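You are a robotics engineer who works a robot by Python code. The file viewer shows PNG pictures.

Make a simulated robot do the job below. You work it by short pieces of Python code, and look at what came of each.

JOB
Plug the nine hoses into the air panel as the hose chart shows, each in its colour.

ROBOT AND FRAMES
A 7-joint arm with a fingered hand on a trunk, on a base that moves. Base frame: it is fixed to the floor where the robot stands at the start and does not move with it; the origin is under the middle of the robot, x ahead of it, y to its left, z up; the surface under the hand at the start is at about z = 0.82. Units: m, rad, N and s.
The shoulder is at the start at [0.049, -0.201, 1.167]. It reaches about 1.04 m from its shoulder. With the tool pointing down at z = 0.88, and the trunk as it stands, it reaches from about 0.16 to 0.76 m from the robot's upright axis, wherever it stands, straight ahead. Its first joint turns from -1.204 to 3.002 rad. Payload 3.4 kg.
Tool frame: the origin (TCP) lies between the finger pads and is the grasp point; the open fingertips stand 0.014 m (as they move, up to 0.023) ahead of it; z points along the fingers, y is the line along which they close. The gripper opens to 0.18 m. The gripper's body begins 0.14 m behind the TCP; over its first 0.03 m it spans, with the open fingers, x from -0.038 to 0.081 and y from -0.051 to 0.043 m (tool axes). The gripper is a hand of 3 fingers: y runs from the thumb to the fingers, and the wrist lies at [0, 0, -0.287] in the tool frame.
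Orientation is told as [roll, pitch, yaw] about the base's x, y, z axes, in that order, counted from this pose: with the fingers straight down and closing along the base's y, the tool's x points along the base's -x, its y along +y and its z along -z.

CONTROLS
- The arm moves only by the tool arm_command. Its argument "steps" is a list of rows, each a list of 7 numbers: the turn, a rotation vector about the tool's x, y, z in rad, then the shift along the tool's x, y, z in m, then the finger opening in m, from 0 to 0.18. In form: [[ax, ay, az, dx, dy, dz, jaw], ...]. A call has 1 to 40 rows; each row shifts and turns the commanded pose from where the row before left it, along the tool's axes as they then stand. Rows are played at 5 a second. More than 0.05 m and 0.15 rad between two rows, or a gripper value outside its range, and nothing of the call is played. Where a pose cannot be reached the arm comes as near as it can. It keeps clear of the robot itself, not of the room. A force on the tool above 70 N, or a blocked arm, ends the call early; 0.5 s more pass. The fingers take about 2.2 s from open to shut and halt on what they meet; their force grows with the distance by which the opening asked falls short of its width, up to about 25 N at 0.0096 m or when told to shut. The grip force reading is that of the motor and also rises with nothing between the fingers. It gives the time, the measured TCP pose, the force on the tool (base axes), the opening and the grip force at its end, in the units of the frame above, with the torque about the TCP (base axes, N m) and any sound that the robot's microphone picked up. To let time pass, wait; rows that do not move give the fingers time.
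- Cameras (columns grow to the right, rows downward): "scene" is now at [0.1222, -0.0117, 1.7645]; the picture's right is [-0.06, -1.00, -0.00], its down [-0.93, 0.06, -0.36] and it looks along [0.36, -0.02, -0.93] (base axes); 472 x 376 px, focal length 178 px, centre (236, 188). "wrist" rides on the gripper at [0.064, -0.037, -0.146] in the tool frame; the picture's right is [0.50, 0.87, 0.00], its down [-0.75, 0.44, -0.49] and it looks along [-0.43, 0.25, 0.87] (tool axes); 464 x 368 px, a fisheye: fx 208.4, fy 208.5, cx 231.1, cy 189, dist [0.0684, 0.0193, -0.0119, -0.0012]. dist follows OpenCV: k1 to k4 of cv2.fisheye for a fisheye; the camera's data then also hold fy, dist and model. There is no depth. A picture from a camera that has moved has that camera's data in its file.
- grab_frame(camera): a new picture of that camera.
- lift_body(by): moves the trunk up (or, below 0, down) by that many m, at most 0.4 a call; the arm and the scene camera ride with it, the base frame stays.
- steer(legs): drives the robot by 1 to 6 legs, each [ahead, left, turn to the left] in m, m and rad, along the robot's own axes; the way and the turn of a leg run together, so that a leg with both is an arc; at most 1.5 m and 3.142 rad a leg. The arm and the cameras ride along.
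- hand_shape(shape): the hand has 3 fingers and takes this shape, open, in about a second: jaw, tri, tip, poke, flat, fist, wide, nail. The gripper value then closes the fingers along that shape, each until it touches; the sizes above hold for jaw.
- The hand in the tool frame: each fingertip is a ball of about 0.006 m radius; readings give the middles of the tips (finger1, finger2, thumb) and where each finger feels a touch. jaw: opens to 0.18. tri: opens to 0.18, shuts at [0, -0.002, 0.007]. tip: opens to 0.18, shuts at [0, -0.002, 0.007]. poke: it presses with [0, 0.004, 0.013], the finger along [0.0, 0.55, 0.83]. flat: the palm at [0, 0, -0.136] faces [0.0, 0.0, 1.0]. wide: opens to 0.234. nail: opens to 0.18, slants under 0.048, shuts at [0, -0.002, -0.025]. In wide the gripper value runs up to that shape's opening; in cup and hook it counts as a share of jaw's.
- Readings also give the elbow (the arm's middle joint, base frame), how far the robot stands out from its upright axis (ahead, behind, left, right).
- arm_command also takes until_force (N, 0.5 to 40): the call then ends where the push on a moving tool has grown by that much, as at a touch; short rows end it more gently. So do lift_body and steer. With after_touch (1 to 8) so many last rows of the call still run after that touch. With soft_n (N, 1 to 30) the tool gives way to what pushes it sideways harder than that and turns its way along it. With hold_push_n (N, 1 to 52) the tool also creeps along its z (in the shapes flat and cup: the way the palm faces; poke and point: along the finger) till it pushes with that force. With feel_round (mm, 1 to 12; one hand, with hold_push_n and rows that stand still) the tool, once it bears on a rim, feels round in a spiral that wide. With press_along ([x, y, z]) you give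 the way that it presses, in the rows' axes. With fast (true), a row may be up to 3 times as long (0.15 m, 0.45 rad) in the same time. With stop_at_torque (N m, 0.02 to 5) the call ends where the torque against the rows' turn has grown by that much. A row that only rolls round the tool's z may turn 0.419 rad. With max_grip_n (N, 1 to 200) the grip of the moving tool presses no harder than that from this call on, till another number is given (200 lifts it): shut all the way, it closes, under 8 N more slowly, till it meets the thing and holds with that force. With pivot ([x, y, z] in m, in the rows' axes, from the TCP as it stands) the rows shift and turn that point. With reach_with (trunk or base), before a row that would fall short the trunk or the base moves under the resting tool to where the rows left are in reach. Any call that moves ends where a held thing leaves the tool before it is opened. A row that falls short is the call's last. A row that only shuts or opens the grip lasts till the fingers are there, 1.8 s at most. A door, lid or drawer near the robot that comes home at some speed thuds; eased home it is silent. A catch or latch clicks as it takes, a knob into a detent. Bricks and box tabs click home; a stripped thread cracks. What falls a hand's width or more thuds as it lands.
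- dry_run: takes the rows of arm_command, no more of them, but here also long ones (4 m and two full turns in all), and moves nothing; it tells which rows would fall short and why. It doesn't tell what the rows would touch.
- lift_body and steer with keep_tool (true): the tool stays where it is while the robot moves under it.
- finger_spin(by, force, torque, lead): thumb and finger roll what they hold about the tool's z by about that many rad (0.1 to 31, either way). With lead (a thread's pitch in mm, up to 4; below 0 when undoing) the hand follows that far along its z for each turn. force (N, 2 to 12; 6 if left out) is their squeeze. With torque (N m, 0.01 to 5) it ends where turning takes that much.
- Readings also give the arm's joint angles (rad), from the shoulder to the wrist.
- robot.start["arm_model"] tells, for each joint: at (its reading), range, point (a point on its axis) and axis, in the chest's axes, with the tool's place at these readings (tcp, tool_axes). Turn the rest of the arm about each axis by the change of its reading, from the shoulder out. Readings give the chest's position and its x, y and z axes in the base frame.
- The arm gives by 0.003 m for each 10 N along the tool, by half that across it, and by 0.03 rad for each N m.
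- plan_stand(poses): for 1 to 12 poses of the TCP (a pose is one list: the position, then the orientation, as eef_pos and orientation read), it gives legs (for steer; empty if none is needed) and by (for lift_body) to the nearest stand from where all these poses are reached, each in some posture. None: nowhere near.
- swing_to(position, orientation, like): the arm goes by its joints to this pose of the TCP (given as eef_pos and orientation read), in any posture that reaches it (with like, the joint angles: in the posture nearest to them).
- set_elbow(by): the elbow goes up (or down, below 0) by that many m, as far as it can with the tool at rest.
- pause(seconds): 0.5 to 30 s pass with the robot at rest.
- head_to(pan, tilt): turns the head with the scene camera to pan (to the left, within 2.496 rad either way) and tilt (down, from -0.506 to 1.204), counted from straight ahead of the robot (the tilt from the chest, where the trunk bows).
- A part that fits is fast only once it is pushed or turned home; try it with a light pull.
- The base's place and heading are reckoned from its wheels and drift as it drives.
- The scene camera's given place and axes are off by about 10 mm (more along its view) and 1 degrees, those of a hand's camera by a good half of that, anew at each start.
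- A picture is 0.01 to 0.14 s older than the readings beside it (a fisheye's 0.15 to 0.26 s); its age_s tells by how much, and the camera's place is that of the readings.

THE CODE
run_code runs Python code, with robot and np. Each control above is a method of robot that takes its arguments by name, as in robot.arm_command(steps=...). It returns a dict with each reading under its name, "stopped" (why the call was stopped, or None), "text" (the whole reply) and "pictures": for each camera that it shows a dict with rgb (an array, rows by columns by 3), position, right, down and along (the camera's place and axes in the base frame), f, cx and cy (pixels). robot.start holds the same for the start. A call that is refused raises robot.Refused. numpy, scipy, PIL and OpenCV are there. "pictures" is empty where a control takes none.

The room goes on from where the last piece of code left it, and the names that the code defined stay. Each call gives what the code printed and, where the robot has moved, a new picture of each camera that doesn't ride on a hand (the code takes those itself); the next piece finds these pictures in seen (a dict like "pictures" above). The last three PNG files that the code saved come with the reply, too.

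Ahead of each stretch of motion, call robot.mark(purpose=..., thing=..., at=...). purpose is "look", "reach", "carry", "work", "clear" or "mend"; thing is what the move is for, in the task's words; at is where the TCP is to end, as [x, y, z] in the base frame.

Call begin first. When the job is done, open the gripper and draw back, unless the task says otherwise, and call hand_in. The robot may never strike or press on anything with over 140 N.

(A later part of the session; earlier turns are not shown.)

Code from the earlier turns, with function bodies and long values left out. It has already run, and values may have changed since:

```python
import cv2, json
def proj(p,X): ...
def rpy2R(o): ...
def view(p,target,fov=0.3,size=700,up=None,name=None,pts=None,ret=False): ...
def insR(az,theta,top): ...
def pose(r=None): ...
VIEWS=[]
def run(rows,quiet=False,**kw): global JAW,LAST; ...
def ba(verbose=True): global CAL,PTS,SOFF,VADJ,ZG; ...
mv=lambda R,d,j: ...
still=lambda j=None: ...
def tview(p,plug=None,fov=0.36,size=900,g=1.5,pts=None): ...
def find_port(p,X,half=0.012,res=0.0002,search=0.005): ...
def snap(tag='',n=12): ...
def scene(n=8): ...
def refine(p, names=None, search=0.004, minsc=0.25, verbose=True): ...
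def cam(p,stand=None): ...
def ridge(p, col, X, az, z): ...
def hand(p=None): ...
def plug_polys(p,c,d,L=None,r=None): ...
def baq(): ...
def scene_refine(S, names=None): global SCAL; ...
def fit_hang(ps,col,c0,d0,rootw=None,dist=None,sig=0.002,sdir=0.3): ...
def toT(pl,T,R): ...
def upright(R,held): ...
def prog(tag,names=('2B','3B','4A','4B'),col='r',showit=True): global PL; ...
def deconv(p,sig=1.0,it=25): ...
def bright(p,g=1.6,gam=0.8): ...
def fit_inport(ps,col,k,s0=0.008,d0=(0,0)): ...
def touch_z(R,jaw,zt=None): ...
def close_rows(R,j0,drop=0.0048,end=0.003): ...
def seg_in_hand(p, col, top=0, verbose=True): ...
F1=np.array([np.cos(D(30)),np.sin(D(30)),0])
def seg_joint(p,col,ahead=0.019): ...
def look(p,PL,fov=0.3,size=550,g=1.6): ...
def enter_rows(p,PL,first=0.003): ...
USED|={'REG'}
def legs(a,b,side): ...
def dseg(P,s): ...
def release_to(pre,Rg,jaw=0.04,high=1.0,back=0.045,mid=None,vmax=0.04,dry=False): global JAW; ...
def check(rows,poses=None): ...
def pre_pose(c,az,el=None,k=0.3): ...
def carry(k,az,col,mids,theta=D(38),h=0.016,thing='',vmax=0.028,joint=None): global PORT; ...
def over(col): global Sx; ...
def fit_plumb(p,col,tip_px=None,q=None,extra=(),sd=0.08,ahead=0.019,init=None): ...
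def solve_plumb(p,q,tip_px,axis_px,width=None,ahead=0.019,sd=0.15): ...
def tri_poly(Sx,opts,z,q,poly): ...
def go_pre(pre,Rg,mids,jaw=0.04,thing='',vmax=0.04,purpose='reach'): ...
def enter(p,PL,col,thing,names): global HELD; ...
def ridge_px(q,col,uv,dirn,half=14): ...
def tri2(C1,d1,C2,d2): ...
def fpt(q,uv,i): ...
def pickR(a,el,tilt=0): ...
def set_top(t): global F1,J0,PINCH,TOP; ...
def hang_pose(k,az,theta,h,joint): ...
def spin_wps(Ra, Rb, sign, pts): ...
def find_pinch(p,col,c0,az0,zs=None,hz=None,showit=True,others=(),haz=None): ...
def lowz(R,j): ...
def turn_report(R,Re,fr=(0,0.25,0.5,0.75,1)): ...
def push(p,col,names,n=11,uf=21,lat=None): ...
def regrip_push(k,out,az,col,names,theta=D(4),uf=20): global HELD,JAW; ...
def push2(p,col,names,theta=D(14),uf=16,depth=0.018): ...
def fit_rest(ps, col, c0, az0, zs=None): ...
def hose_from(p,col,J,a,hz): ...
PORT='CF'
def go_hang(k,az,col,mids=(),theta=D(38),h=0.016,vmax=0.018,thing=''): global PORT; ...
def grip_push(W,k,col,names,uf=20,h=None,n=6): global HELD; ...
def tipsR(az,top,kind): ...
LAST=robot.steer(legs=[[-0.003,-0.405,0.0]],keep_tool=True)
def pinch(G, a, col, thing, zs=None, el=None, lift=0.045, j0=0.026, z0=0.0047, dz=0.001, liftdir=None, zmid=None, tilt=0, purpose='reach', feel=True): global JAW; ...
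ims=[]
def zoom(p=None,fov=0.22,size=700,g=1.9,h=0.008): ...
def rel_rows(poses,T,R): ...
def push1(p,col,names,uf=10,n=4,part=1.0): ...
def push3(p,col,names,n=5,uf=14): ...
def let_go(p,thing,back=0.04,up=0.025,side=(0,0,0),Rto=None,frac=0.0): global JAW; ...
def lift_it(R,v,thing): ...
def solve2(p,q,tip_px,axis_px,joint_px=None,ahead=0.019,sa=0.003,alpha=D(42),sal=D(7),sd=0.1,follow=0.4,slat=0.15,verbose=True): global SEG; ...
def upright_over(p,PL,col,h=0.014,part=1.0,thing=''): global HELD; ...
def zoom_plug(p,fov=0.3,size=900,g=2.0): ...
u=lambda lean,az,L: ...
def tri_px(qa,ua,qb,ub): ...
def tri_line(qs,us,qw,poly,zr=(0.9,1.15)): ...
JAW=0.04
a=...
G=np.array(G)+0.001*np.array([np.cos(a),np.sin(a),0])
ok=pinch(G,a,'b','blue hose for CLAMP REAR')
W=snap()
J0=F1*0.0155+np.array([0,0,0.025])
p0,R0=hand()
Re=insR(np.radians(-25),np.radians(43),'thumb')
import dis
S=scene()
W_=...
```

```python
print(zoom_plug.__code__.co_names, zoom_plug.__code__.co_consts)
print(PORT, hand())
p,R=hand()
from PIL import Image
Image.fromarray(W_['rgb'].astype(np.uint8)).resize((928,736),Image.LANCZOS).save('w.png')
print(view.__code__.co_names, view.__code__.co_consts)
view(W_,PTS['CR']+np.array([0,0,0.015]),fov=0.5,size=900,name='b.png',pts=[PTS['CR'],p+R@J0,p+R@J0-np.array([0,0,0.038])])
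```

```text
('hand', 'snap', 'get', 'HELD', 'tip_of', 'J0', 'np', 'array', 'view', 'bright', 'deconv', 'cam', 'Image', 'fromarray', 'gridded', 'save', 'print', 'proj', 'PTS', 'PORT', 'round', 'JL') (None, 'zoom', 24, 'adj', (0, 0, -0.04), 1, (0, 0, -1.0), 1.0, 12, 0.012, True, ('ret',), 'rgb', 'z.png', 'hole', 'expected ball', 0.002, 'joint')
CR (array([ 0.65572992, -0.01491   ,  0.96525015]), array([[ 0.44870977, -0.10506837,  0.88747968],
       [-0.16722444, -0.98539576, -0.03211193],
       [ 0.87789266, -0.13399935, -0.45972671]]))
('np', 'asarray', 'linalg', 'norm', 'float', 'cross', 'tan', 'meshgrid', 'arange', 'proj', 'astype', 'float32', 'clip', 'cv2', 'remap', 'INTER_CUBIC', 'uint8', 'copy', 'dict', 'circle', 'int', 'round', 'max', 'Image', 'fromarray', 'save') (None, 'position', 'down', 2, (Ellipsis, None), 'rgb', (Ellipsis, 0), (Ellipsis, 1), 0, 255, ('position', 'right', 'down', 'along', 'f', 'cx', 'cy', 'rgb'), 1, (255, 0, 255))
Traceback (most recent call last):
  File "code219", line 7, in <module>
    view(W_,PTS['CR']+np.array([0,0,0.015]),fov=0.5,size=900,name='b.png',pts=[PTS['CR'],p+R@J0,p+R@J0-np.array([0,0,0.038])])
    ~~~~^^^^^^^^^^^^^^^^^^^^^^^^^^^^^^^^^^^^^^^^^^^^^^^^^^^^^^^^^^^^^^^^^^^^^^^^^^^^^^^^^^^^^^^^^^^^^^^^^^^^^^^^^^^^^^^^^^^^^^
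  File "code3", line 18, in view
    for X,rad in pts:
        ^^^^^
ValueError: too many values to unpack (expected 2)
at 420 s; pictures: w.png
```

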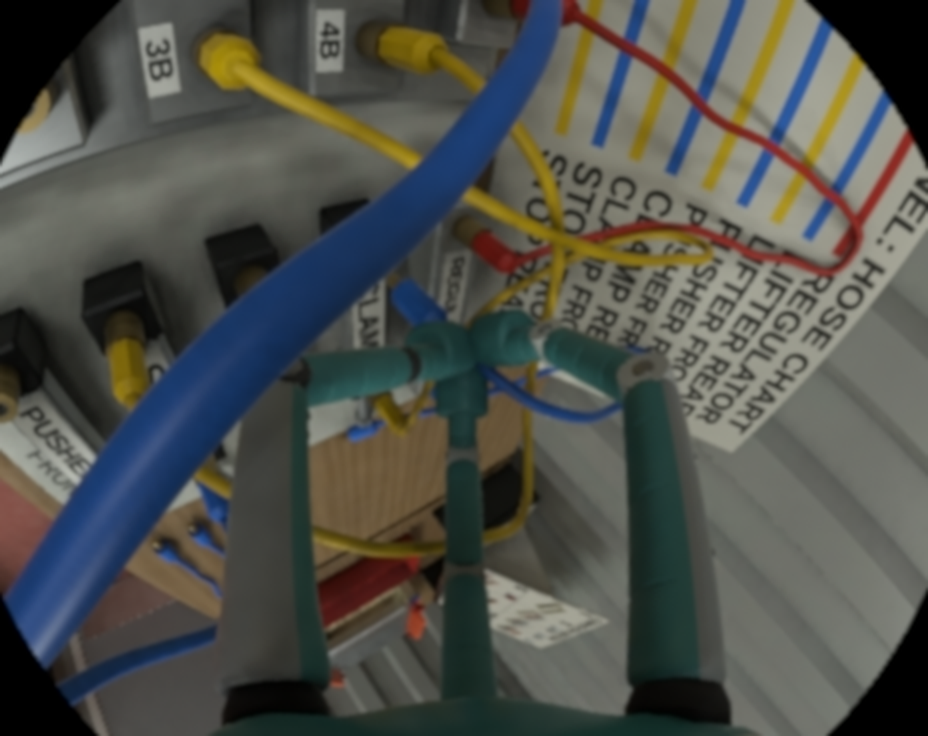

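```python
import types
users=[n for n,f in globals().items() if isinstance(f,types.FunctionType) and ('R0' in f.__code__.co_names or 'p0' in f.__code__.co_names)]
print(users)
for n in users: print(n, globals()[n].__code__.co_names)
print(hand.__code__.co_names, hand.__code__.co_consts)
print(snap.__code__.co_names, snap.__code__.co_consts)
print({k:v for k,v in LAST.items() if k not in ('pictures','text')})
allg=set()
for n,f in list(globals().items()):
    if isinstance(f,types.FunctionType) and f.__code__.co_filename.startswith('code'):
        def rec(c):
            for i in dis.get_instructions(c):
                if i.opname in('LOAD_GLOBAL','STORE_GLOBAL'): allg.add(i.argval)
            for k in c.co_consts:
                if isinstance(k,types.CodeType): rec(k)
        rec(f.__code__)
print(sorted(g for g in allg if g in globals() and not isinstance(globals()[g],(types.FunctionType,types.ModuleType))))
```

```text
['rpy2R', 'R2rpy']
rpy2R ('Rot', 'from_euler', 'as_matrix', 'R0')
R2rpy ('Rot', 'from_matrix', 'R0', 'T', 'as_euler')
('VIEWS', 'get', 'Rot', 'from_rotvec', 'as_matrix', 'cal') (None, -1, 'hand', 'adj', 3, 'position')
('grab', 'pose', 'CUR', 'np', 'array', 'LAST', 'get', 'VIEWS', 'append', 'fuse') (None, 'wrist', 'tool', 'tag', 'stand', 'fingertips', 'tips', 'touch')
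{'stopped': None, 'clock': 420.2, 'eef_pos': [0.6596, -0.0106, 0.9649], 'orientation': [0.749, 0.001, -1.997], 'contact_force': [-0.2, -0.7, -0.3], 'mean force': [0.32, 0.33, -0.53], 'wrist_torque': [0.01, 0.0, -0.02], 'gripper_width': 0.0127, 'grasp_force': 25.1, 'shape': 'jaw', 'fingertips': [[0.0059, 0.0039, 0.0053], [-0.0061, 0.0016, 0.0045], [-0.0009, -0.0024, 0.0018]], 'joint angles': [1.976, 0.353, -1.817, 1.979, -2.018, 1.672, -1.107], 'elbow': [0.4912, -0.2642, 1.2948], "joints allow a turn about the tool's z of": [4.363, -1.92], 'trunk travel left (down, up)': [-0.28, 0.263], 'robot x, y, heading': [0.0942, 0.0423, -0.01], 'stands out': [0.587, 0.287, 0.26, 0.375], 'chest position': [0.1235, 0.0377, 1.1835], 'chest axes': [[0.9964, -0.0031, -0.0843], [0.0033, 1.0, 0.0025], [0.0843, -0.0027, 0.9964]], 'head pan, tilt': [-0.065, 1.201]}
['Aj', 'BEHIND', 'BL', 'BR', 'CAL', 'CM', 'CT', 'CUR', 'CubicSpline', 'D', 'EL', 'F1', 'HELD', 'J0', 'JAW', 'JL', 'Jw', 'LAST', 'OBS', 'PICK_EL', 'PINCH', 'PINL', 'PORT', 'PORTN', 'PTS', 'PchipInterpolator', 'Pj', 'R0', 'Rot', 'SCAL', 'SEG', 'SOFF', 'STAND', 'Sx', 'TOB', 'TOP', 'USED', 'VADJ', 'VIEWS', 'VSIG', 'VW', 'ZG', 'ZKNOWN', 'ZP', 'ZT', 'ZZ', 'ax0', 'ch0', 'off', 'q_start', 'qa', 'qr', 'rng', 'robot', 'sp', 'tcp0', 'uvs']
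at 420 s; pictures: none, as the robot has not moved
```

```python
Rbad=R0.copy()
R0=np.diag([-1.,1,-1])
print(np.round(rpy2R(LAST['orientation']),3))
for v in VIEWS[-4:]:
    print(v.get('tag'), type(v['tool']), np.round(v['tool'][0],4), np.round(v['tool'][1][:,2],3), 'adj' in v)
print(pose())
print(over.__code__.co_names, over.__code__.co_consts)
```

```text
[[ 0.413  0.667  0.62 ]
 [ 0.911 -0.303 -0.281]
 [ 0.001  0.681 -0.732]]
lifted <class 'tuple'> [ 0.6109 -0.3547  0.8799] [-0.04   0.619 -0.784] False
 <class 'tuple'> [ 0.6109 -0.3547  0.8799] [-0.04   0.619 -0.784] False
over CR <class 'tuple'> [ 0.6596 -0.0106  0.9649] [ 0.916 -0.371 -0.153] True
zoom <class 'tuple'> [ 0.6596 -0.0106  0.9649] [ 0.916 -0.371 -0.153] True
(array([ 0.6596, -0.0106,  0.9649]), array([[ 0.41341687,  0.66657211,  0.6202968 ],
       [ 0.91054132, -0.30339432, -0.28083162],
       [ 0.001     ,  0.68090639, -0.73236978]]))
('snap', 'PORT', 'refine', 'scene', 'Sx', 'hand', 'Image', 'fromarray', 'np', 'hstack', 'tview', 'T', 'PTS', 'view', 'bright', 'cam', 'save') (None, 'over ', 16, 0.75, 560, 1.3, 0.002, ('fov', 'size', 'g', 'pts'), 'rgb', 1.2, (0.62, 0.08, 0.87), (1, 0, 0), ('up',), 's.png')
at 420 s; pictures: none, as the robot has not moved
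```

```python
for v in VIEWS[-2:]:
    v['tool']=pose()
    v.pop('adj',None)
W_=VIEWS[-2]
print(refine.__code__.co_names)
refine(W_,names=['PR','2B','sFR'] if False else None)
print(hand(W_))
HELD=None
qz=zoom_plug(W_,fov=0.36)
```

```text
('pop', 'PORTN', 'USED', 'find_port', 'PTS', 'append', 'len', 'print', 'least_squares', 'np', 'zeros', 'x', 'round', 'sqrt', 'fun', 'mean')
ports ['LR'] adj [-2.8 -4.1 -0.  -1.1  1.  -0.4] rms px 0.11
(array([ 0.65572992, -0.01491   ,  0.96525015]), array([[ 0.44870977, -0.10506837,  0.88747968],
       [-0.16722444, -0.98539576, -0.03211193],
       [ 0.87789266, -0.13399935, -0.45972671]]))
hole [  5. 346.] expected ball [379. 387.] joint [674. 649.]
at 420 s; pictures: z.png
```

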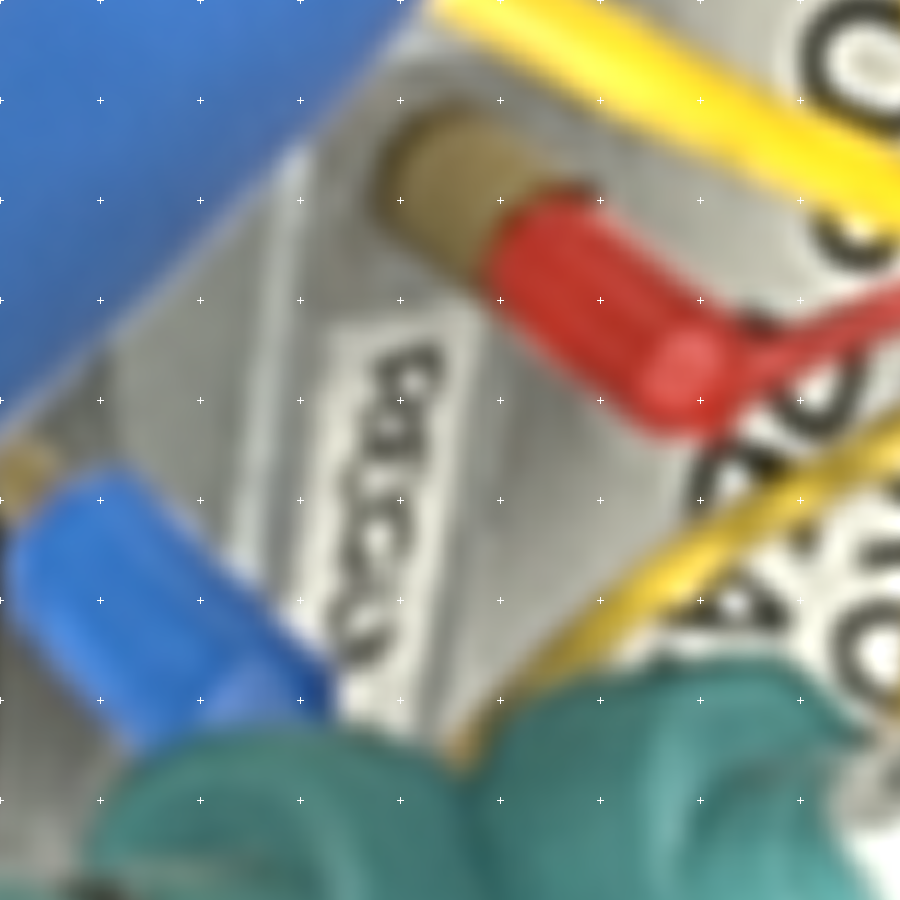

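```python
del VIEWS[-2:]
W_=snap('over CR',16)
print(hand(W_))
print(W_.keys())
HELD=None
qz=zoom_plug(W_,fov=0.3)
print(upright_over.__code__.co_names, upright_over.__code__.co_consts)
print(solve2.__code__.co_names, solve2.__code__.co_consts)
```

```text
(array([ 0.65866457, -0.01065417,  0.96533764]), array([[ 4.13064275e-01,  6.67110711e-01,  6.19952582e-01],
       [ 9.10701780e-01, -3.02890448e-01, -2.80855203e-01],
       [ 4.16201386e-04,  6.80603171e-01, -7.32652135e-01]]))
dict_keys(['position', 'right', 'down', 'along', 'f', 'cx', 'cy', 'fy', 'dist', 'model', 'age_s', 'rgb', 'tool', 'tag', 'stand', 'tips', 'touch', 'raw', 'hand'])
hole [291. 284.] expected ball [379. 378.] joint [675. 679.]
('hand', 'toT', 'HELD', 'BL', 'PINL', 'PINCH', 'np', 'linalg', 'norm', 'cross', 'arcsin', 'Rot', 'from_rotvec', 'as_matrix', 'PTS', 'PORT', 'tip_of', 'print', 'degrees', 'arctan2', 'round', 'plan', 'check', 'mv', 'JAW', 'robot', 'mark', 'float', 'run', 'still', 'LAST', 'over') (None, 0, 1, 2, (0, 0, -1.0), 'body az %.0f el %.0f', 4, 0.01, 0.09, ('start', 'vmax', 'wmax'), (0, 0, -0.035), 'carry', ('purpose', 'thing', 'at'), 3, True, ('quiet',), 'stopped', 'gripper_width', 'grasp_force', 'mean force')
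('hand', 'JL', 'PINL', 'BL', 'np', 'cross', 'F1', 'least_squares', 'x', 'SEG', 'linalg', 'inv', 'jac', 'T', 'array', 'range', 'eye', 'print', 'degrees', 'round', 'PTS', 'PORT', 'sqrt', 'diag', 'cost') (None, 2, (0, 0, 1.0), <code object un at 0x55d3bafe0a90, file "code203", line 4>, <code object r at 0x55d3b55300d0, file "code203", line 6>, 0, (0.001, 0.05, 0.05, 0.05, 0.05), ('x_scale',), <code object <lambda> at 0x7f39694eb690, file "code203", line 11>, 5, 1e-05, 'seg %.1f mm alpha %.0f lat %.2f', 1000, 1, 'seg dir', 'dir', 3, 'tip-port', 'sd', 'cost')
at 420 s; pictures: z.png
```

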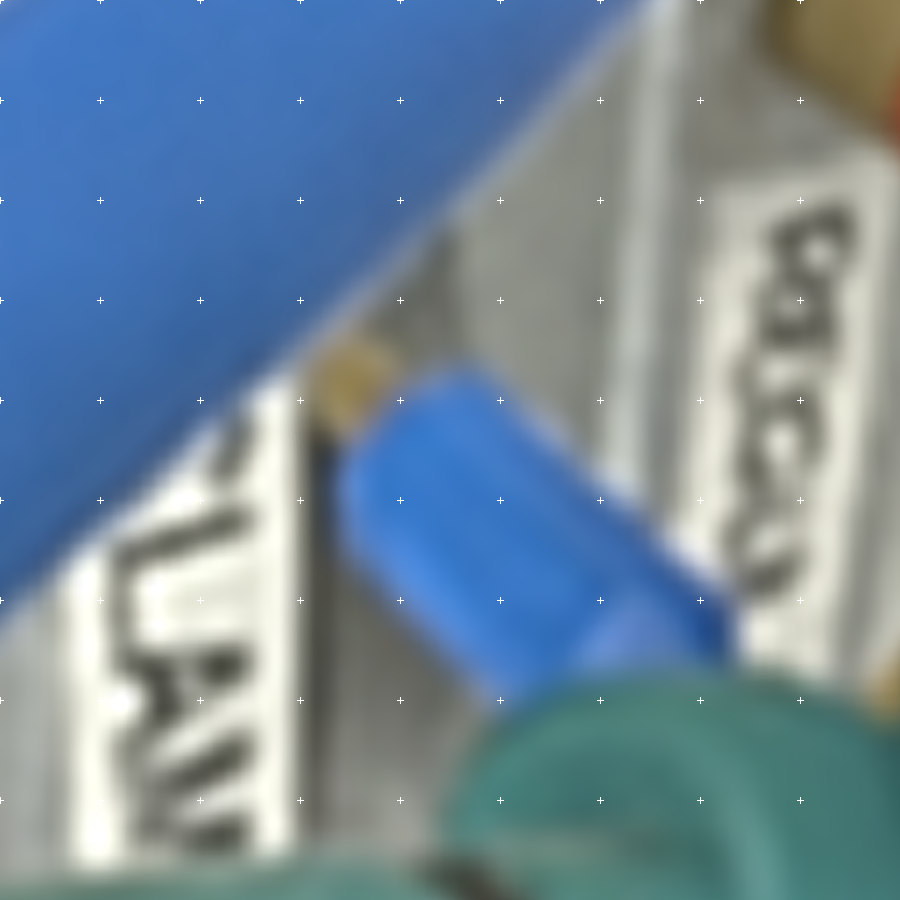

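```python
PL=solve2(W_,qz,(353,384),(620,657),ahead=0.0255)
print(PL)
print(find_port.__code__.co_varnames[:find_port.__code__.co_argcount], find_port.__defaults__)
pp,RR=hand(W_)
c=cam(W_)
print(c['position'], W_['position'])
print([ (v['tag'],np.round(np.array(v['adj'])*1000,1)) for v in VIEWS if 'adj' in v and v.get('stand')==3][-10:])
```

```text
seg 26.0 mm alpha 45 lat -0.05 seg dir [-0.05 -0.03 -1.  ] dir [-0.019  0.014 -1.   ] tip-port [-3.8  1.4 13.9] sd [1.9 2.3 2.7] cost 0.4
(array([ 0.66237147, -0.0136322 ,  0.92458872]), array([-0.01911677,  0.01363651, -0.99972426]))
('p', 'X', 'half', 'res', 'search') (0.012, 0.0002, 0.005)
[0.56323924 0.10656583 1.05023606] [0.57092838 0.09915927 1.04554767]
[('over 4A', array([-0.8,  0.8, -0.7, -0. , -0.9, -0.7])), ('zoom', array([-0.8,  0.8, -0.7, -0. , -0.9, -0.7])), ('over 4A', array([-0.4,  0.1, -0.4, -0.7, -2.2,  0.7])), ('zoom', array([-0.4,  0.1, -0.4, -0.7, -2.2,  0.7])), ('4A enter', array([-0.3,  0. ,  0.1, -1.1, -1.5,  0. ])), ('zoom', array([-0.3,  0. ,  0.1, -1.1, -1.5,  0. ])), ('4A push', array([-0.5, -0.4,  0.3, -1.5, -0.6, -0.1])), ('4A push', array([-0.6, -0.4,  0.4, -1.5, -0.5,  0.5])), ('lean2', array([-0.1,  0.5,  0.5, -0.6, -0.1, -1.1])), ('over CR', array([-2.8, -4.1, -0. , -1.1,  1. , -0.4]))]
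at 420 s; pictures: none, as the robot has not moved
```

```python
def circ_view(p,k,fov=0.12,size=330,g=1.6,rads=((0,0.0075),(-0.012,0.0075))):
    c=cam(p); X=PTS[k]
    q=view(c,X,fov=fov,size=size,ret=True)
    im=bright(q['rgb'],g).copy() if True else None
    im=np.ascontiguousarray(im.astype(np.uint8))
    for dz,r in rads:
        for t in np.linspace(0,2*np.pi,24,endpoint=False):
            u=proj(q,X+np.array([r*np.cos(t),r*np.sin(t),dz]))
            cv2.circle(im,(int(round(u[0])),int(round(u[1]))),1,(255,0,255),-1)
    cv2.putText(im,k,(5,20),0,0.7,(255,255,255),2)
    return im
ims=[circ_view(W_,k) for k in ['REG','4B','3B','SR','LR','CR']]
Image.fromarray(np.vstack([np.hstack(ims[:3]),np.hstack(ims[3:])])).save('b.png')
```

```text
Traceback (most recent call last):
  File "code225", line 12, in <module>
    ims=[circ_view(W_,k) for k in ['REG','4B','3B','SR','LR','CR']]
         ~~~~~~~~~^^^^^^
  File "code225", line 4, in circ_view
    im=bright(q['rgb'],g).copy() if True else None
       ~~~~~~^^^^^^^^^^^^
  File "code70", line 3, in bright
    q=dict(p); q['rgb']=np.clip((np.clip(np.asarray(p['rgb']),0,None)/255.)**gam*g*255*0.85,0,255); return q
ValueError: dictionary update sequence element #0 has length 330; 2 is required
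at 420 s; pictures: none, as the robot has not moved
```

```python
def circ_view(p,k,fov=0.12,size=330,g=1.6,rads=((0,0.0075),(-0.012,0.0075))):
    c=cam(p); X=PTS[k]
    q=view(bright(c,g),X,fov=fov,size=size,ret=True)
    im=np.ascontiguousarray(np.asarray(q['rgb']).astype(np.uint8))
    for dz,r in rads:
        for t in np.linspace(0,2*np.pi,24,endpoint=False):
            u=proj(q,X+np.array([r*np.cos(t),r*np.sin(t),dz]))
            cv2.circle(im,(int(round(u[0])),int(round(u[1]))),1,(255,0,255),-1)
    cv2.putText(im,k,(5,20),0,0.7,(255,255,255),2)
    return im
ims=[circ_view(W_,k) for k in ['REG','4B','3B','SR','LR','CR']]
Image.fromarray(np.vstack([np.hstack(ims[:3]),np.hstack(ims[3:])])).save('b.png')
```

```text
at 420 s; pictures: b.png
```

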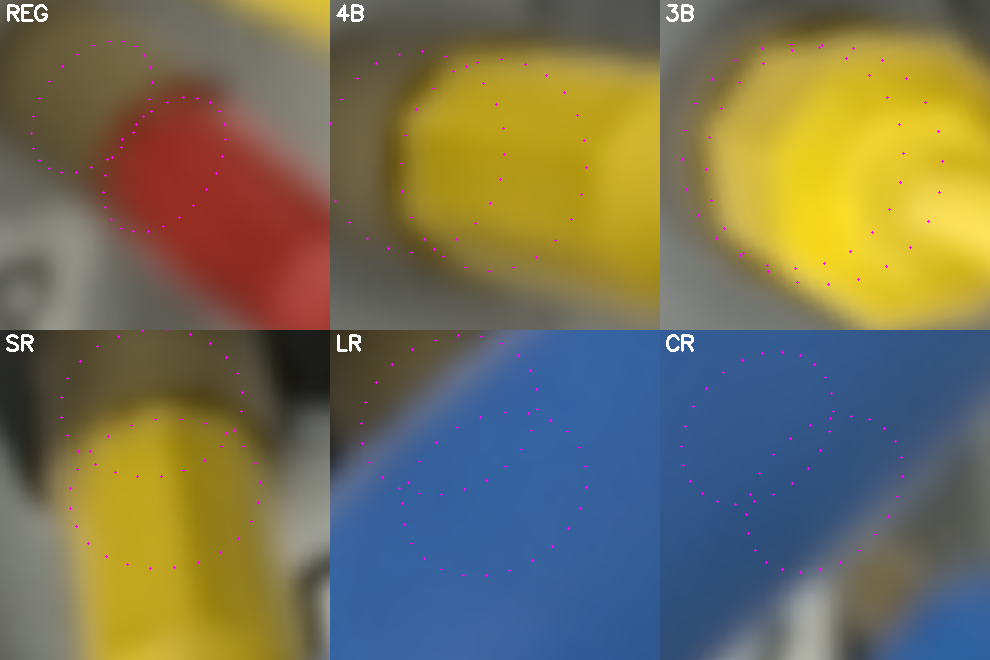

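```python
_refine=refine
def norefine(p,*a,**k):
    p.pop('adj',None); return None
refine=norefine
try:
    W=enter(W_,PL,'b','blue hose into CLAMP REAR',['PR'])
finally:
    refine=_refine
zoom(W,fov=0.3)
```

```text
None [0.08, 0.56, -0.45] 0.0127 25.0
if rigid: tip-port [-0.4 -1.  -3. ]
hole px [306. 305.] per mm x,y,z [[9.2, -2.3], [0.9, -8.9], [5.4, 5.5]]
at 423 s; pictures: scene, a.png, z.png
```

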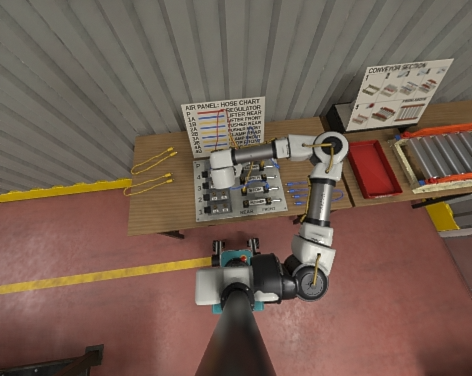

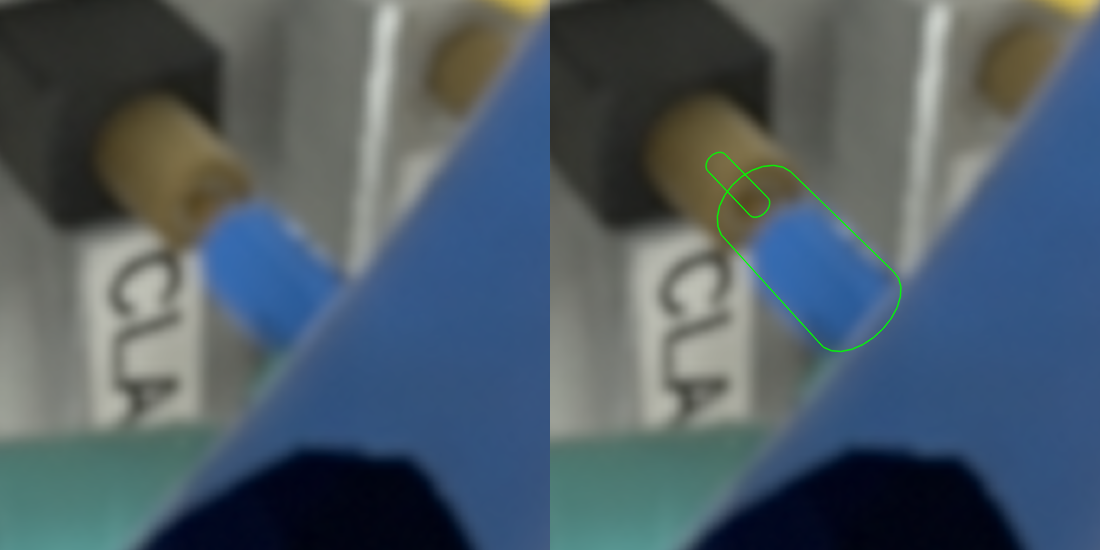

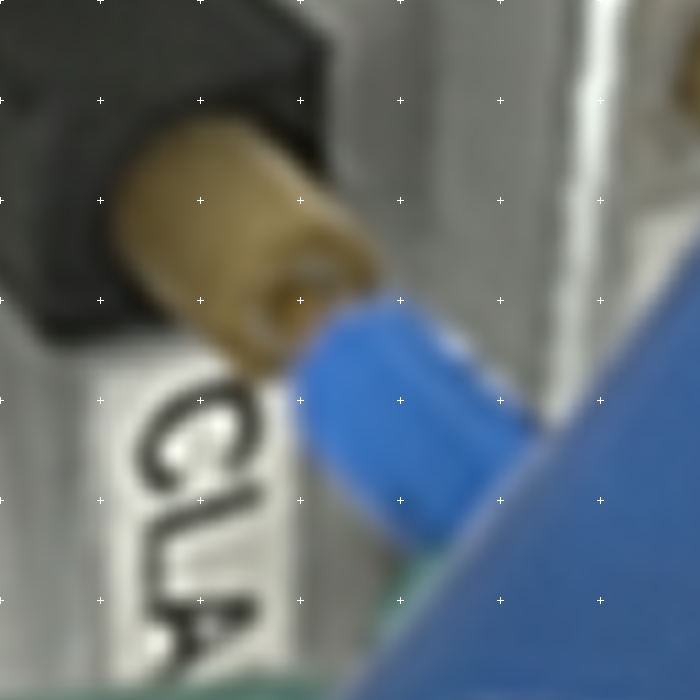

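```python
refine=norefine
try:
    W=push1(W,'b',['PR'],n=5)
finally:
    refine=_refine
print(USED)
```

```text
lean 1.7 [ 1.7 -0.8 63. ]
8 every row is in reach
None [-0.52, 0.38, 5.44] [-0.1, 1.0, 5.2] 0.0126 24.9 HEARD None
if rigid: tip-port [ -0.8  -0.7 -14.6]
pinch-port [-0.5  0.6 51.4] [[0.0059, 0.0037, 0.0062], [-0.0066, 0.0025, 0.0055], [-0.0004, -0.0018, 0.002]]
{'REG', '4A', 'SR', 'P', '3B', 'CF', '4B', 'SF'}
at 425 s; pictures: scene, a.png
```

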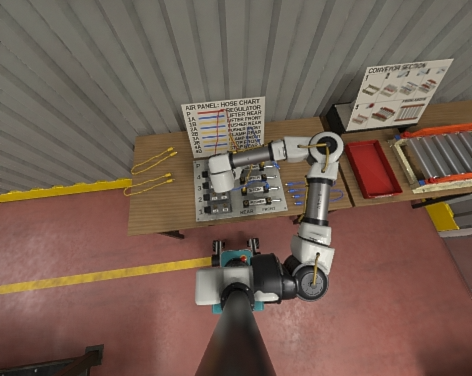

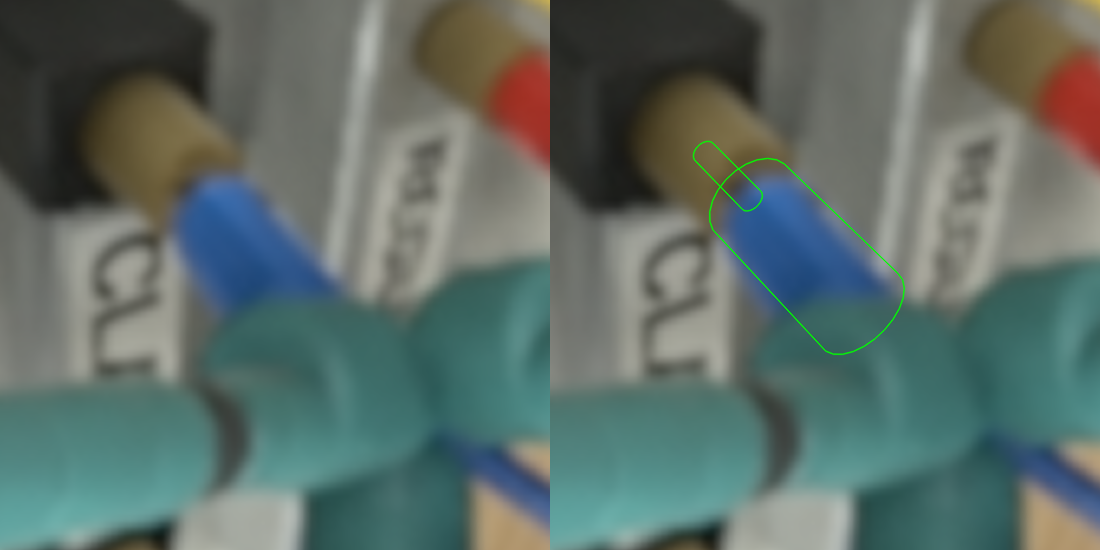

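```python
refine=norefine
try:
    W=push3(W,'b',['PR'],n=6,uf=16)
finally:
    refine=_refine
print(USED)
```

```text
None [0.07, -0.4, 11.34] [-0.8, 0.1, 11.9] 0.0114 25.1 HEARD None
if rigid: tip-port [ -0.2  -1.3 -23.5]
pinch-port [-0.2  0.1 42.5] [[0.0063, 0.0063, 0.0063], [-0.0061, 0.0039, 0.0053], [-0.0004, 0.0016, -0.0004]]
{'REG', '4A', 'SR', 'P', '3B', 'CF', '4B', 'SF'}
at 427 s; pictures: scene, a.png
```

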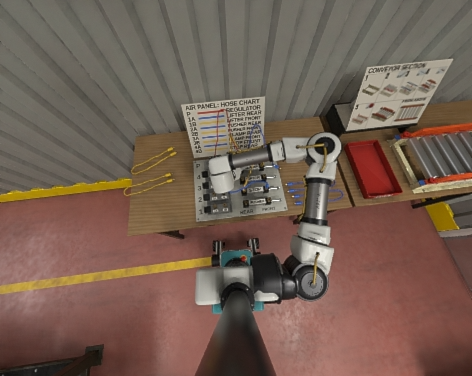

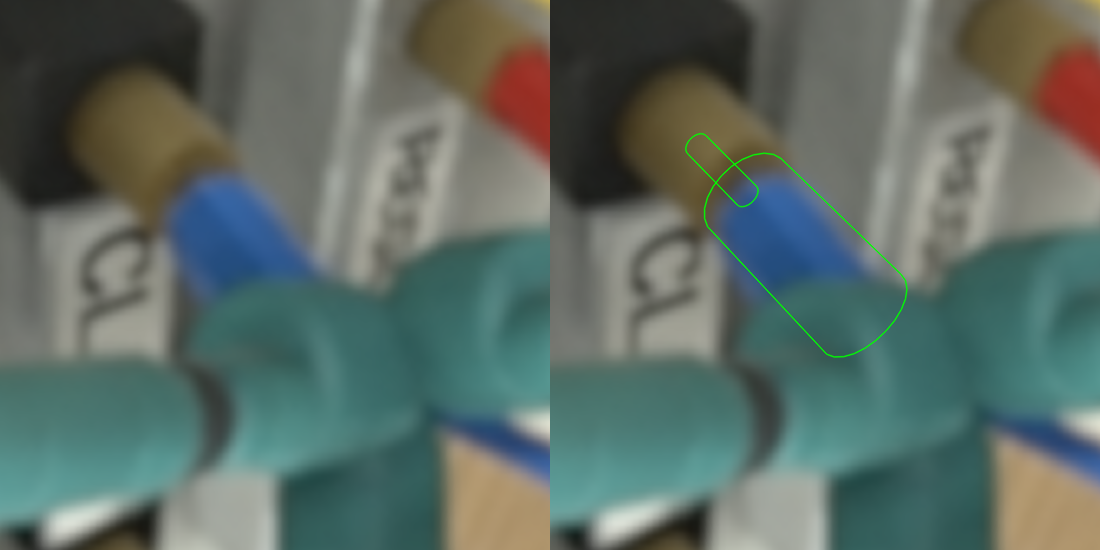

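```python
refine=norefine
try:
    W=push3(W,'b',['PR'],n=5,uf=12)
finally:
    refine=_refine
print(USED)
```

```text
stopped in row 5: the held thing left the tool; the commanded pose is now the measured one None [2.3, -3.9, 3.2] 0.0071 25.0 HEARD None
if rigid: tip-port [  2.1  -2.6 -25. ]
pinch-port [ 1.8 -1.1 41. ] [[0.0, 0.0115, 0.0039], [-0.0025, -0.0033, 0.0046], [-0.0008, 0.007, -0.0017]]
{'REG', '4A', 'SR', 'P', '3B', 'CF', '4B', 'SF'}
at 429 s; pictures: scene, a.png
```

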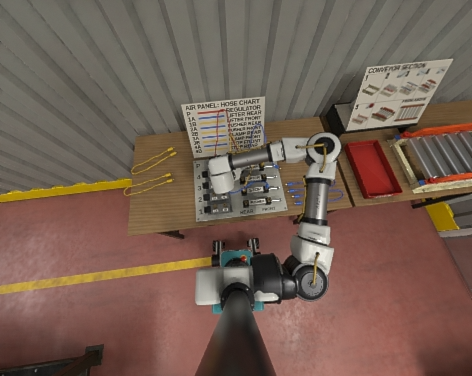

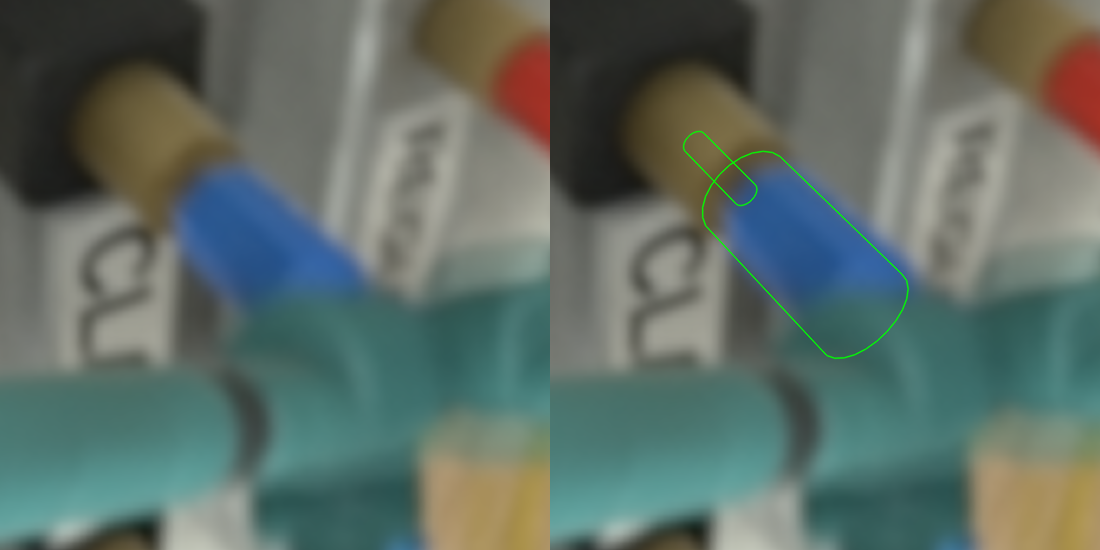

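```python
W=snap('CR slip',16)
Image.fromarray(np.clip(np.asarray(bright(W,1.4)['rgb']),0,255).astype(np.uint8)).resize((1160,920),Image.LANCZOS).save('w.png')
zoom(W,fov=0.4,size=800,h=0.025)
print({k:v for k,v in LAST.items() if k in('contact_force','fingertips','touch','gripper_width','grasp_force','eef_pos')})
print(LAST.get('text'))
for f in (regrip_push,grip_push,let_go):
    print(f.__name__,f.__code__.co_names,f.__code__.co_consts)
```

```text
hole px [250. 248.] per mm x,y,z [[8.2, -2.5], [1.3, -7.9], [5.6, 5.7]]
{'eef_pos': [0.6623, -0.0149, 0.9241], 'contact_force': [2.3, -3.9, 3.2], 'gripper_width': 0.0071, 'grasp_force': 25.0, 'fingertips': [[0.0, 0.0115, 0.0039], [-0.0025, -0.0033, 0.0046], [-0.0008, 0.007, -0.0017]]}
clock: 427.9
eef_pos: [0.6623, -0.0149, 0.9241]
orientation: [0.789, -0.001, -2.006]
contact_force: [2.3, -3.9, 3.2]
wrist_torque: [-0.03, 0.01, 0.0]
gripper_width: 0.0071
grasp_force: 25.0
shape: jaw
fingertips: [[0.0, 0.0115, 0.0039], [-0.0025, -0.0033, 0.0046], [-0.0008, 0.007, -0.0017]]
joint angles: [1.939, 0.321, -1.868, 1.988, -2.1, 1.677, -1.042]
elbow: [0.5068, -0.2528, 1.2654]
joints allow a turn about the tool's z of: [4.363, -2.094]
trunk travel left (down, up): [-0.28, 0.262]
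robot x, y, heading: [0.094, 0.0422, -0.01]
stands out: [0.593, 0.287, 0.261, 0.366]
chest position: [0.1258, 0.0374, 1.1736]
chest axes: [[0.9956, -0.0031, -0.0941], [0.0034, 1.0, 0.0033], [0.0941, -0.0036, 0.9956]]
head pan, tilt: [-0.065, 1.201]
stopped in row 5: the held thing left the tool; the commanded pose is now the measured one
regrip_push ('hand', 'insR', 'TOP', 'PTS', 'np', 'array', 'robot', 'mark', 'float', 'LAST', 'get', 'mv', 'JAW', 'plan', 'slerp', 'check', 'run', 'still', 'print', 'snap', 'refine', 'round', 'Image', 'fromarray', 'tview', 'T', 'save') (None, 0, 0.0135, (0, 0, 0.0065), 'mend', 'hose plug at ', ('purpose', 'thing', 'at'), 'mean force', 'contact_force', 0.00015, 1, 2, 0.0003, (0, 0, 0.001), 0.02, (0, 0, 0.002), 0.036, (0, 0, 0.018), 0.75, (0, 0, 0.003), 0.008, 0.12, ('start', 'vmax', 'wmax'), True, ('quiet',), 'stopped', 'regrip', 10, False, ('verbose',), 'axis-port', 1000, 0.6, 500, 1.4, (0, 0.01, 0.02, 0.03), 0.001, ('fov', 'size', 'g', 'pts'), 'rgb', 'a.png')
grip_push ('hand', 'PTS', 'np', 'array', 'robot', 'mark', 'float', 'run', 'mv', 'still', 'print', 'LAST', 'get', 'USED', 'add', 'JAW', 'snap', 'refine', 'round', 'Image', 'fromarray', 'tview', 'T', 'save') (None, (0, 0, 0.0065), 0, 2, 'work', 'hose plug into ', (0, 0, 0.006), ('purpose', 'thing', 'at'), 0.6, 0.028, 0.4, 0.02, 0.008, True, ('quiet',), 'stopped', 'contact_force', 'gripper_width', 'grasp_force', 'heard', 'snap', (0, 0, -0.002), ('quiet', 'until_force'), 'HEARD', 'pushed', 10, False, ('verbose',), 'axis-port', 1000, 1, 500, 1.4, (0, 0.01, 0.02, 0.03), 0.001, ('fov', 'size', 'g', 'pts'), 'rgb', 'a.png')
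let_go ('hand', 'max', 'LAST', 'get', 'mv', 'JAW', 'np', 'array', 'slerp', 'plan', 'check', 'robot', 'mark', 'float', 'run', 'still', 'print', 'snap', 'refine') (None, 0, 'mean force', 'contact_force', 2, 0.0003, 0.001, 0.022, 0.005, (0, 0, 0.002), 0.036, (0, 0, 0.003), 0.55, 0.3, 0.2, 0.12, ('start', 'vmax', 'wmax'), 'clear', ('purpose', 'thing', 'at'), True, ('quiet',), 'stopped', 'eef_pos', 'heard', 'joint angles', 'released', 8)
at 435 s; pictures: w.png, z.png
```

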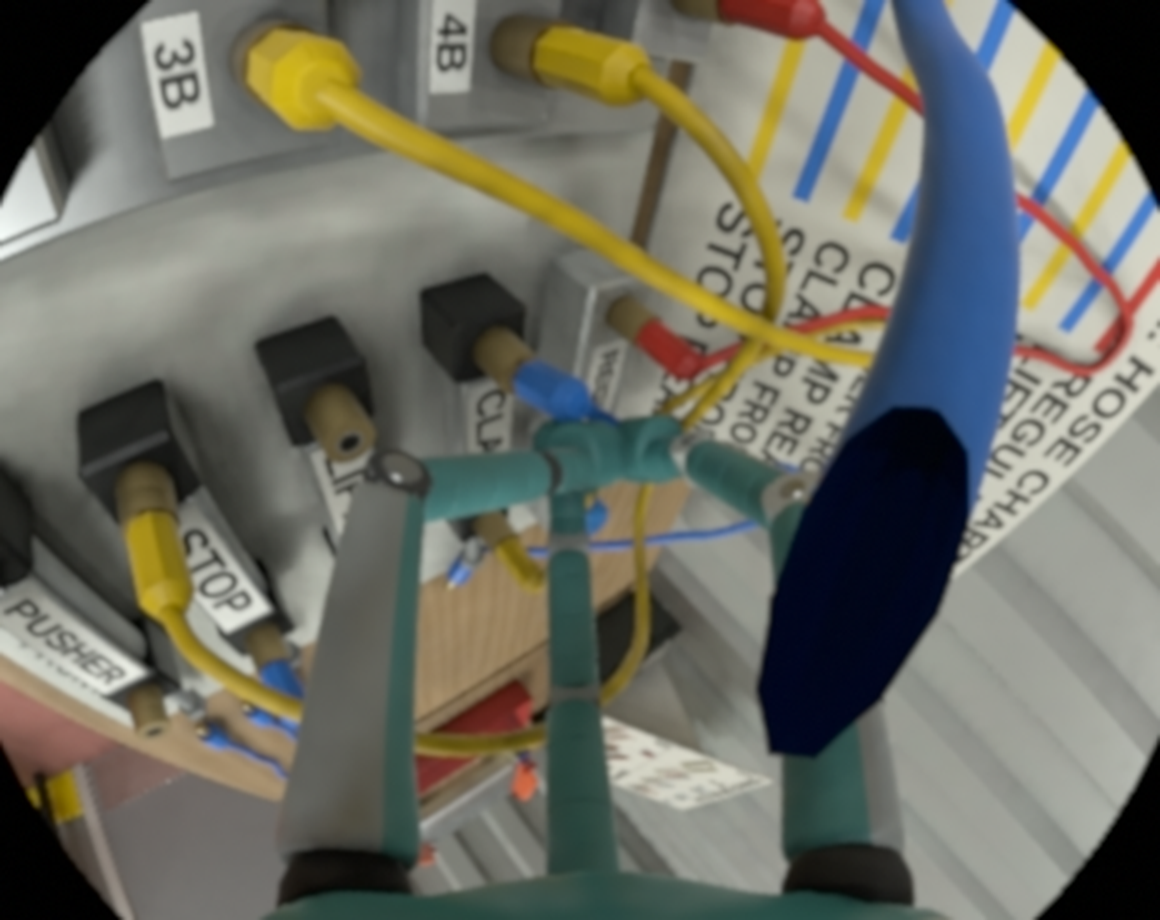

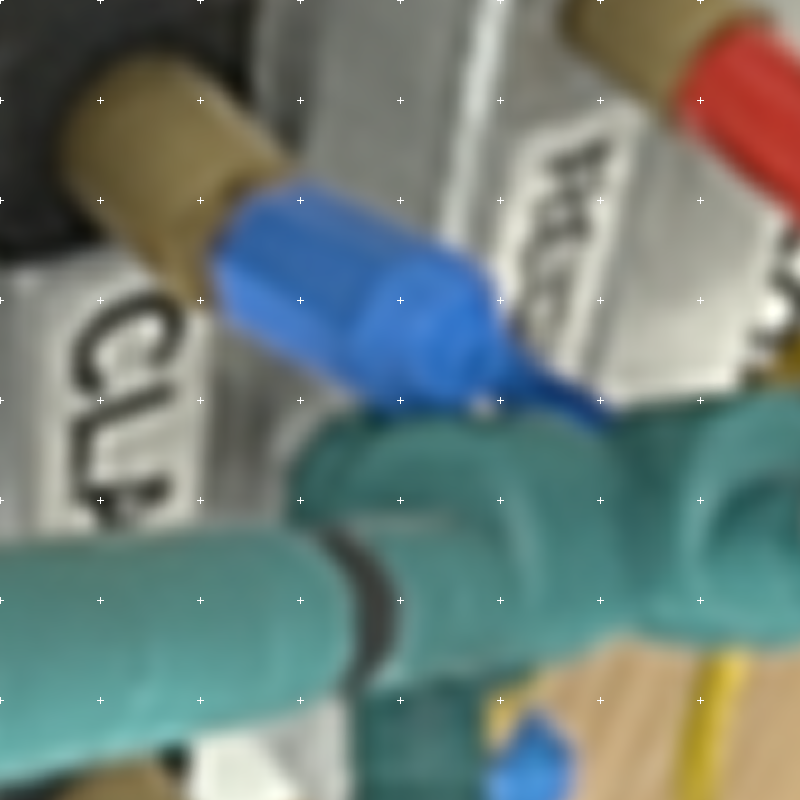

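```python
def show(f):
    out=[];line=None;cur=[]
    for i in dis.get_instructions(f):
        ln=i.positions.lineno if i.positions else None
        if ln!=line and cur:
            out.append(f"{line}: "+' '.join(cur));cur=[]
        line=ln
        o=i.opname
        if o in('RESUME','PUSH_NULL','POP_TOP','PRECALL','CACHE','NOP','NOT_TAKEN','TO_BOOL'):continue
        if o.startswith('LOAD_CONST') or o=='LOAD_SMALL_INT':cur.append(repr(i.argval) if not isinstance(i.argval,types.CodeType) else '<code>')
        elif o.startswith('LOAD_ATTR') or o=='LOAD_METHOD':cur.append('.'+str(i.argval))
        elif o.startswith('LOAD'):cur.append(str(i.argval))
        elif o.startswith('STORE'):cur.append('=>'+str(i.argval))
        elif o=='BINARY_OP':cur.append(i.argrepr)
        elif o.startswith('CALL'):cur.append(f'call{i.arg}')
        elif o.startswith('BUILD_LIST'):cur.append(f'L{i.arg}')
        elif o.startswith('BUILD_TUPLE'):cur.append(f'T{i.arg}')
        elif o=='LIST_EXTEND':continue
        else:cur.append(o.lower()+(':'+i.argrepr if i.argrepr else ''))
    out.append(f"{line}: "+' '.join(cur))
    print(f.__name__);print('\n'.join(out))
show(regrip_push);show(grip_push);show(push3);show(push1)
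```

```text
regrip_push
3: hand call0 unpack_sequence =>('T', 'R') insR ('az', 'theta') TOP call3 =>Rv PTS k binary_subscr =>Pp
4: Pp 0 0 out 0.0135 + L3 + Rv np .array L0 (0, 0, 0.0065) call1 @ - =>pg
5: robot .mark 'mend' 'hose plug at ' k + pg get_iter v swap L0 swap get_iter for_iter:to L2 =>v float v call1 list_append jump_backward:to L1 end_for swap =>v ('purpose', 'thing', 'at') call3
6: np .array LAST .get 'mean force' call1 copy pop_jump_if_true:to L3 LAST 'contact_force' binary_subscr call1 =>F np .array F 0 binary_subscr 0.00015 * F 1 binary_subscr 0.00015 * F 2 binary_subscr 0.0003 * L3 call1 =>off
7: mv ('R', 'off') L0 (0, 0, 0.001) + 0.02 call3 mv R L0 (0, 0, 0.002) 0.036 call3 L2 =>r1 0.036 =>JAW
8: plan pg L0 (0, 0, 0.018) + slerp ('R', 'Rv') 0.75 call3 T2 ('pg', 'Rv') T2 L2 T L0 (0, 0, 0.003) + R T2 0.008 0.12 ('start', 'vmax', 'wmax') call4 unpack_sequence =>r2 =>poses
9: check r1 r2 + call1 pop_jump_if_true:to L4 return_const:None
10: run r1 r2 + still call0 L1 2 * + True ('quiet',) call2 print LAST 'stopped' binary_subscr LAST .get 'mean force' call1 call2
11: snap 'regrip' 10 call2 =>W refine W names False ('verbose',) call3 hand W call1 unpack_sequence =>('T', 'R') print 'axis-port' ('T', 'R') np .array L0 (0, 0, 0.0065) call1 @ + Pp - 1000 * .round 1 call1 call2
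12: Image .fromarray tview W None 0.6 500 1.4 (0, 0.01, 0.02, 0.03) get_iter h swap L0 swap get_iter for_iter:to L6 =>h R .T Pp 0 0 h L3 + T - @ 0.001 T2 list_append jump_backward:to L5 end_for swap =>h ('fov', 'size', 'g', 'pts') call6 'rgb' binary_subscr call1 .save 'a.png' call1 W return_value
None: swap
5: swap =>v reraise
None: swap
12: swap =>h reraise
grip_push
3: hand W call1 unpack_sequence =>('T', 'R') PTS k binary_subscr ('T', 'R') np .array L0 (0, 0, 0.0065) call1 @ + - =>('e', 'h') pop_jump_if_not_none:to L1 0 jump_forward:to L2 e 2 binary_subscr h + e 2 =>None
4: robot .mark 'work' 'hose plug into ' k + ('T', 'e') + L0 (0, 0, 0.006) - get_iter v swap L0 swap get_iter for_iter:to L4 =>v float v call1 list_append jump_backward:to L3 end_for swap =>v ('purpose', 'thing', 'at') call3
5: run mv ('R', 'e') 0.6 * 0.028 call3 mv ('R', 'e') 0.4 * 0.02 call3 still 0.008 call1 still 0.008 call1 L4 True ('quiet',) call2 print LAST 'stopped' binary_subscr LAST 'contact_force' binary_subscr LAST 'gripper_width' binary_subscr LAST 'grasp_force' binary_subscr LAST .get 'heard' call1 call5
6: LAST .get 'heard' call1 'snap' compare_op:bool(==) pop_jump_if_false:to L5 USED .add k call1 jump_forward:to L6
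8: run mv R L0 (0, 0, -0.002) JAW call3 L1 n * still call0 L1 2 * + True uf ('quiet', 'until_force') call3 print LAST 'stopped' binary_subscr LAST 'contact_force' binary_subscr LAST 'gripper_width' binary_subscr LAST 'grasp_force' binary_subscr 'HEARD' LAST .get 'heard' call1 call6
9: LAST .get 'heard' call1 'snap' compare_op:bool(==) pop_jump_if_false:to L7 USED .add k call1
10: snap 'pushed' 10 call2 =>W refine ('W', 'names') False ('verbose',) call3 hand W call1 unpack_sequence =>('T', 'R') print 'axis-port' ('T', 'R') np .array L0 (0, 0, 0.0065) call1 @ + PTS k binary_subscr - 1000 * .round 1 call1 call2
11: Image .fromarray tview W None 0.6 500 1.4 (0, 0.01, 0.02, 0.03) get_iter h swap L0 swap get_iter for_iter:to L9 =>('h', 'R') .T PTS k binary_subscr 0 0 h L3 + T - @ 0.001 T2 list_append jump_backward:to L8 end_for swap =>h ('fov', 'size', 'g', 'pts') call6 'rgb' binary_subscr call1 .save 'a.png' call1 W return_value
None: swap
4: swap =>v reraise
None: swap
11: swap =>h reraise
push3
2: hand p call1 unpack_sequence =>('T', 'R')
3: run mv R L0 (0, 0, -0.002) JAW call3 L1 n * still call0 still call0 L2 + True uf ('quiet', 'until_force') call3 print LAST 'stopped' binary_subscr LAST .get 'mean force' call1 LAST 'contact_force' binary_subscr LAST 'gripper_width' binary_subscr LAST 'grasp_force' binary_subscr 'HEARD' LAST .get 'heard' call1 call7
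4: LAST .get 'heard' call1 'snap' compare_op:bool(==) pop_jump_if_false:to L1 USED .add PORT call1
5: prog PORT ' push' + ('names', 'col') ('names', 'col') call3 =>W hand W call1 unpack_sequence =>('T', 'R') print 'pinch-port' ('T', 'R') PINCH @ + PTS PORT binary_subscr - 1000 * .round 1 call1 LAST 'fingertips' binary_subscr call3 W return_value
push1
7: hand p call1 unpack_sequence =>('T', 'R') PTS PORT binary_subscr =>('Pp', 'T') R PINCH @ + Pp - =>v np .cross v np .linalg .norm v call1 / L0 (0, 0, 1.0) call2 part * =>ax print 'lean' np .degrees np .linalg .norm ax call1 call1 .round 1 call1 v 1000 * .round 1 call1 call3
8: L0 =>poses
9: (1, 2, 3) get_iter for_iter:to L2 =>i
10: Rot .from_rotvec ('ax', 'i') * 3 / call1 .as_matrix call0 =>('M', 'poses') .append ('Pp', 'M') ('T', 'Pp') - @ + 0 0 0.0011 i * L3 - ('M', 'R') @ T2 call1 jump_backward:to L1
9: end_for
11: rel_rows ('poses', 'T') R call3 mv poses -1 binary_subscr 1 binary_subscr L0 (0, 0, -0.002) JAW call3 L1 n * + =>rows
12: check rows call1 pop_jump_if_true:to L3 p return_value
13: run rows still call0 still call0 L2 + True uf ('quiet', 'until_force') call3 print LAST 'stopped' binary_subscr LAST .get 'mean force' call1 LAST 'contact_force' binary_subscr LAST 'gripper_width' binary_subscr LAST 'grasp_force' binary_subscr 'HEARD' LAST .get 'heard' call1 call7
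14: LAST .get 'heard' call1 'snap' compare_op:bool(==) pop_jump_if_false:to L4 USED .add PORT call1
15: prog PORT ' push' + ('names', 'col') ('names', 'col') call3 =>W hand W call1 unpack_sequence =>('T', 'R') print 'pinch-port' ('T', 'R') PINCH @ + PTS PORT binary_subscr - 1000 * .round 1 call1 LAST 'fingertips' binary_subscr call3 W return_value
at 435 s; pictures: none, as the robot has not moved
```

```python
T_,R_=hand(W)
d=-R_[:,2]
robot.mark(purpose='mend',thing='blue hose plug at CLAMP REAR',at=[float(x) for x in T_+d*0.02])
rows=[mv(R_,np.array([0.0003,-0.0012,0.0015]),JAW),mv(R_,d*0.003+np.array([0,-0.001,0]),JAW),mv(R_,d*0.004,JAW),mv(R_,d*0.005,0.014),mv(R_,d*0.004,0.026),mv(R_,d*0.002,0.036)]
JAW=0.036
run(rows+[still(),still()],quiet=True)
print(LAST['stopped'],LAST.get('mean force'),LAST.get('heard'))
W=snap('CR free',16)
Image.fromarray(np.clip(np.asarray(bright(W,1.4)['rgb']),0,255).astype(np.uint8)).resize((1160,920),Image.LANCZOS).save('w.png')
zoom(W,fov=0.4,size=800,h=0.025)
```

```text
None [-3.72, 0.57, 7.09] None
hole px [267. 269.] per mm x,y,z [[7.4, -2.0], [1.3, -7.3], [5.0, 4.9]]
at 438 s; pictures: scene, w.png, z.png
```

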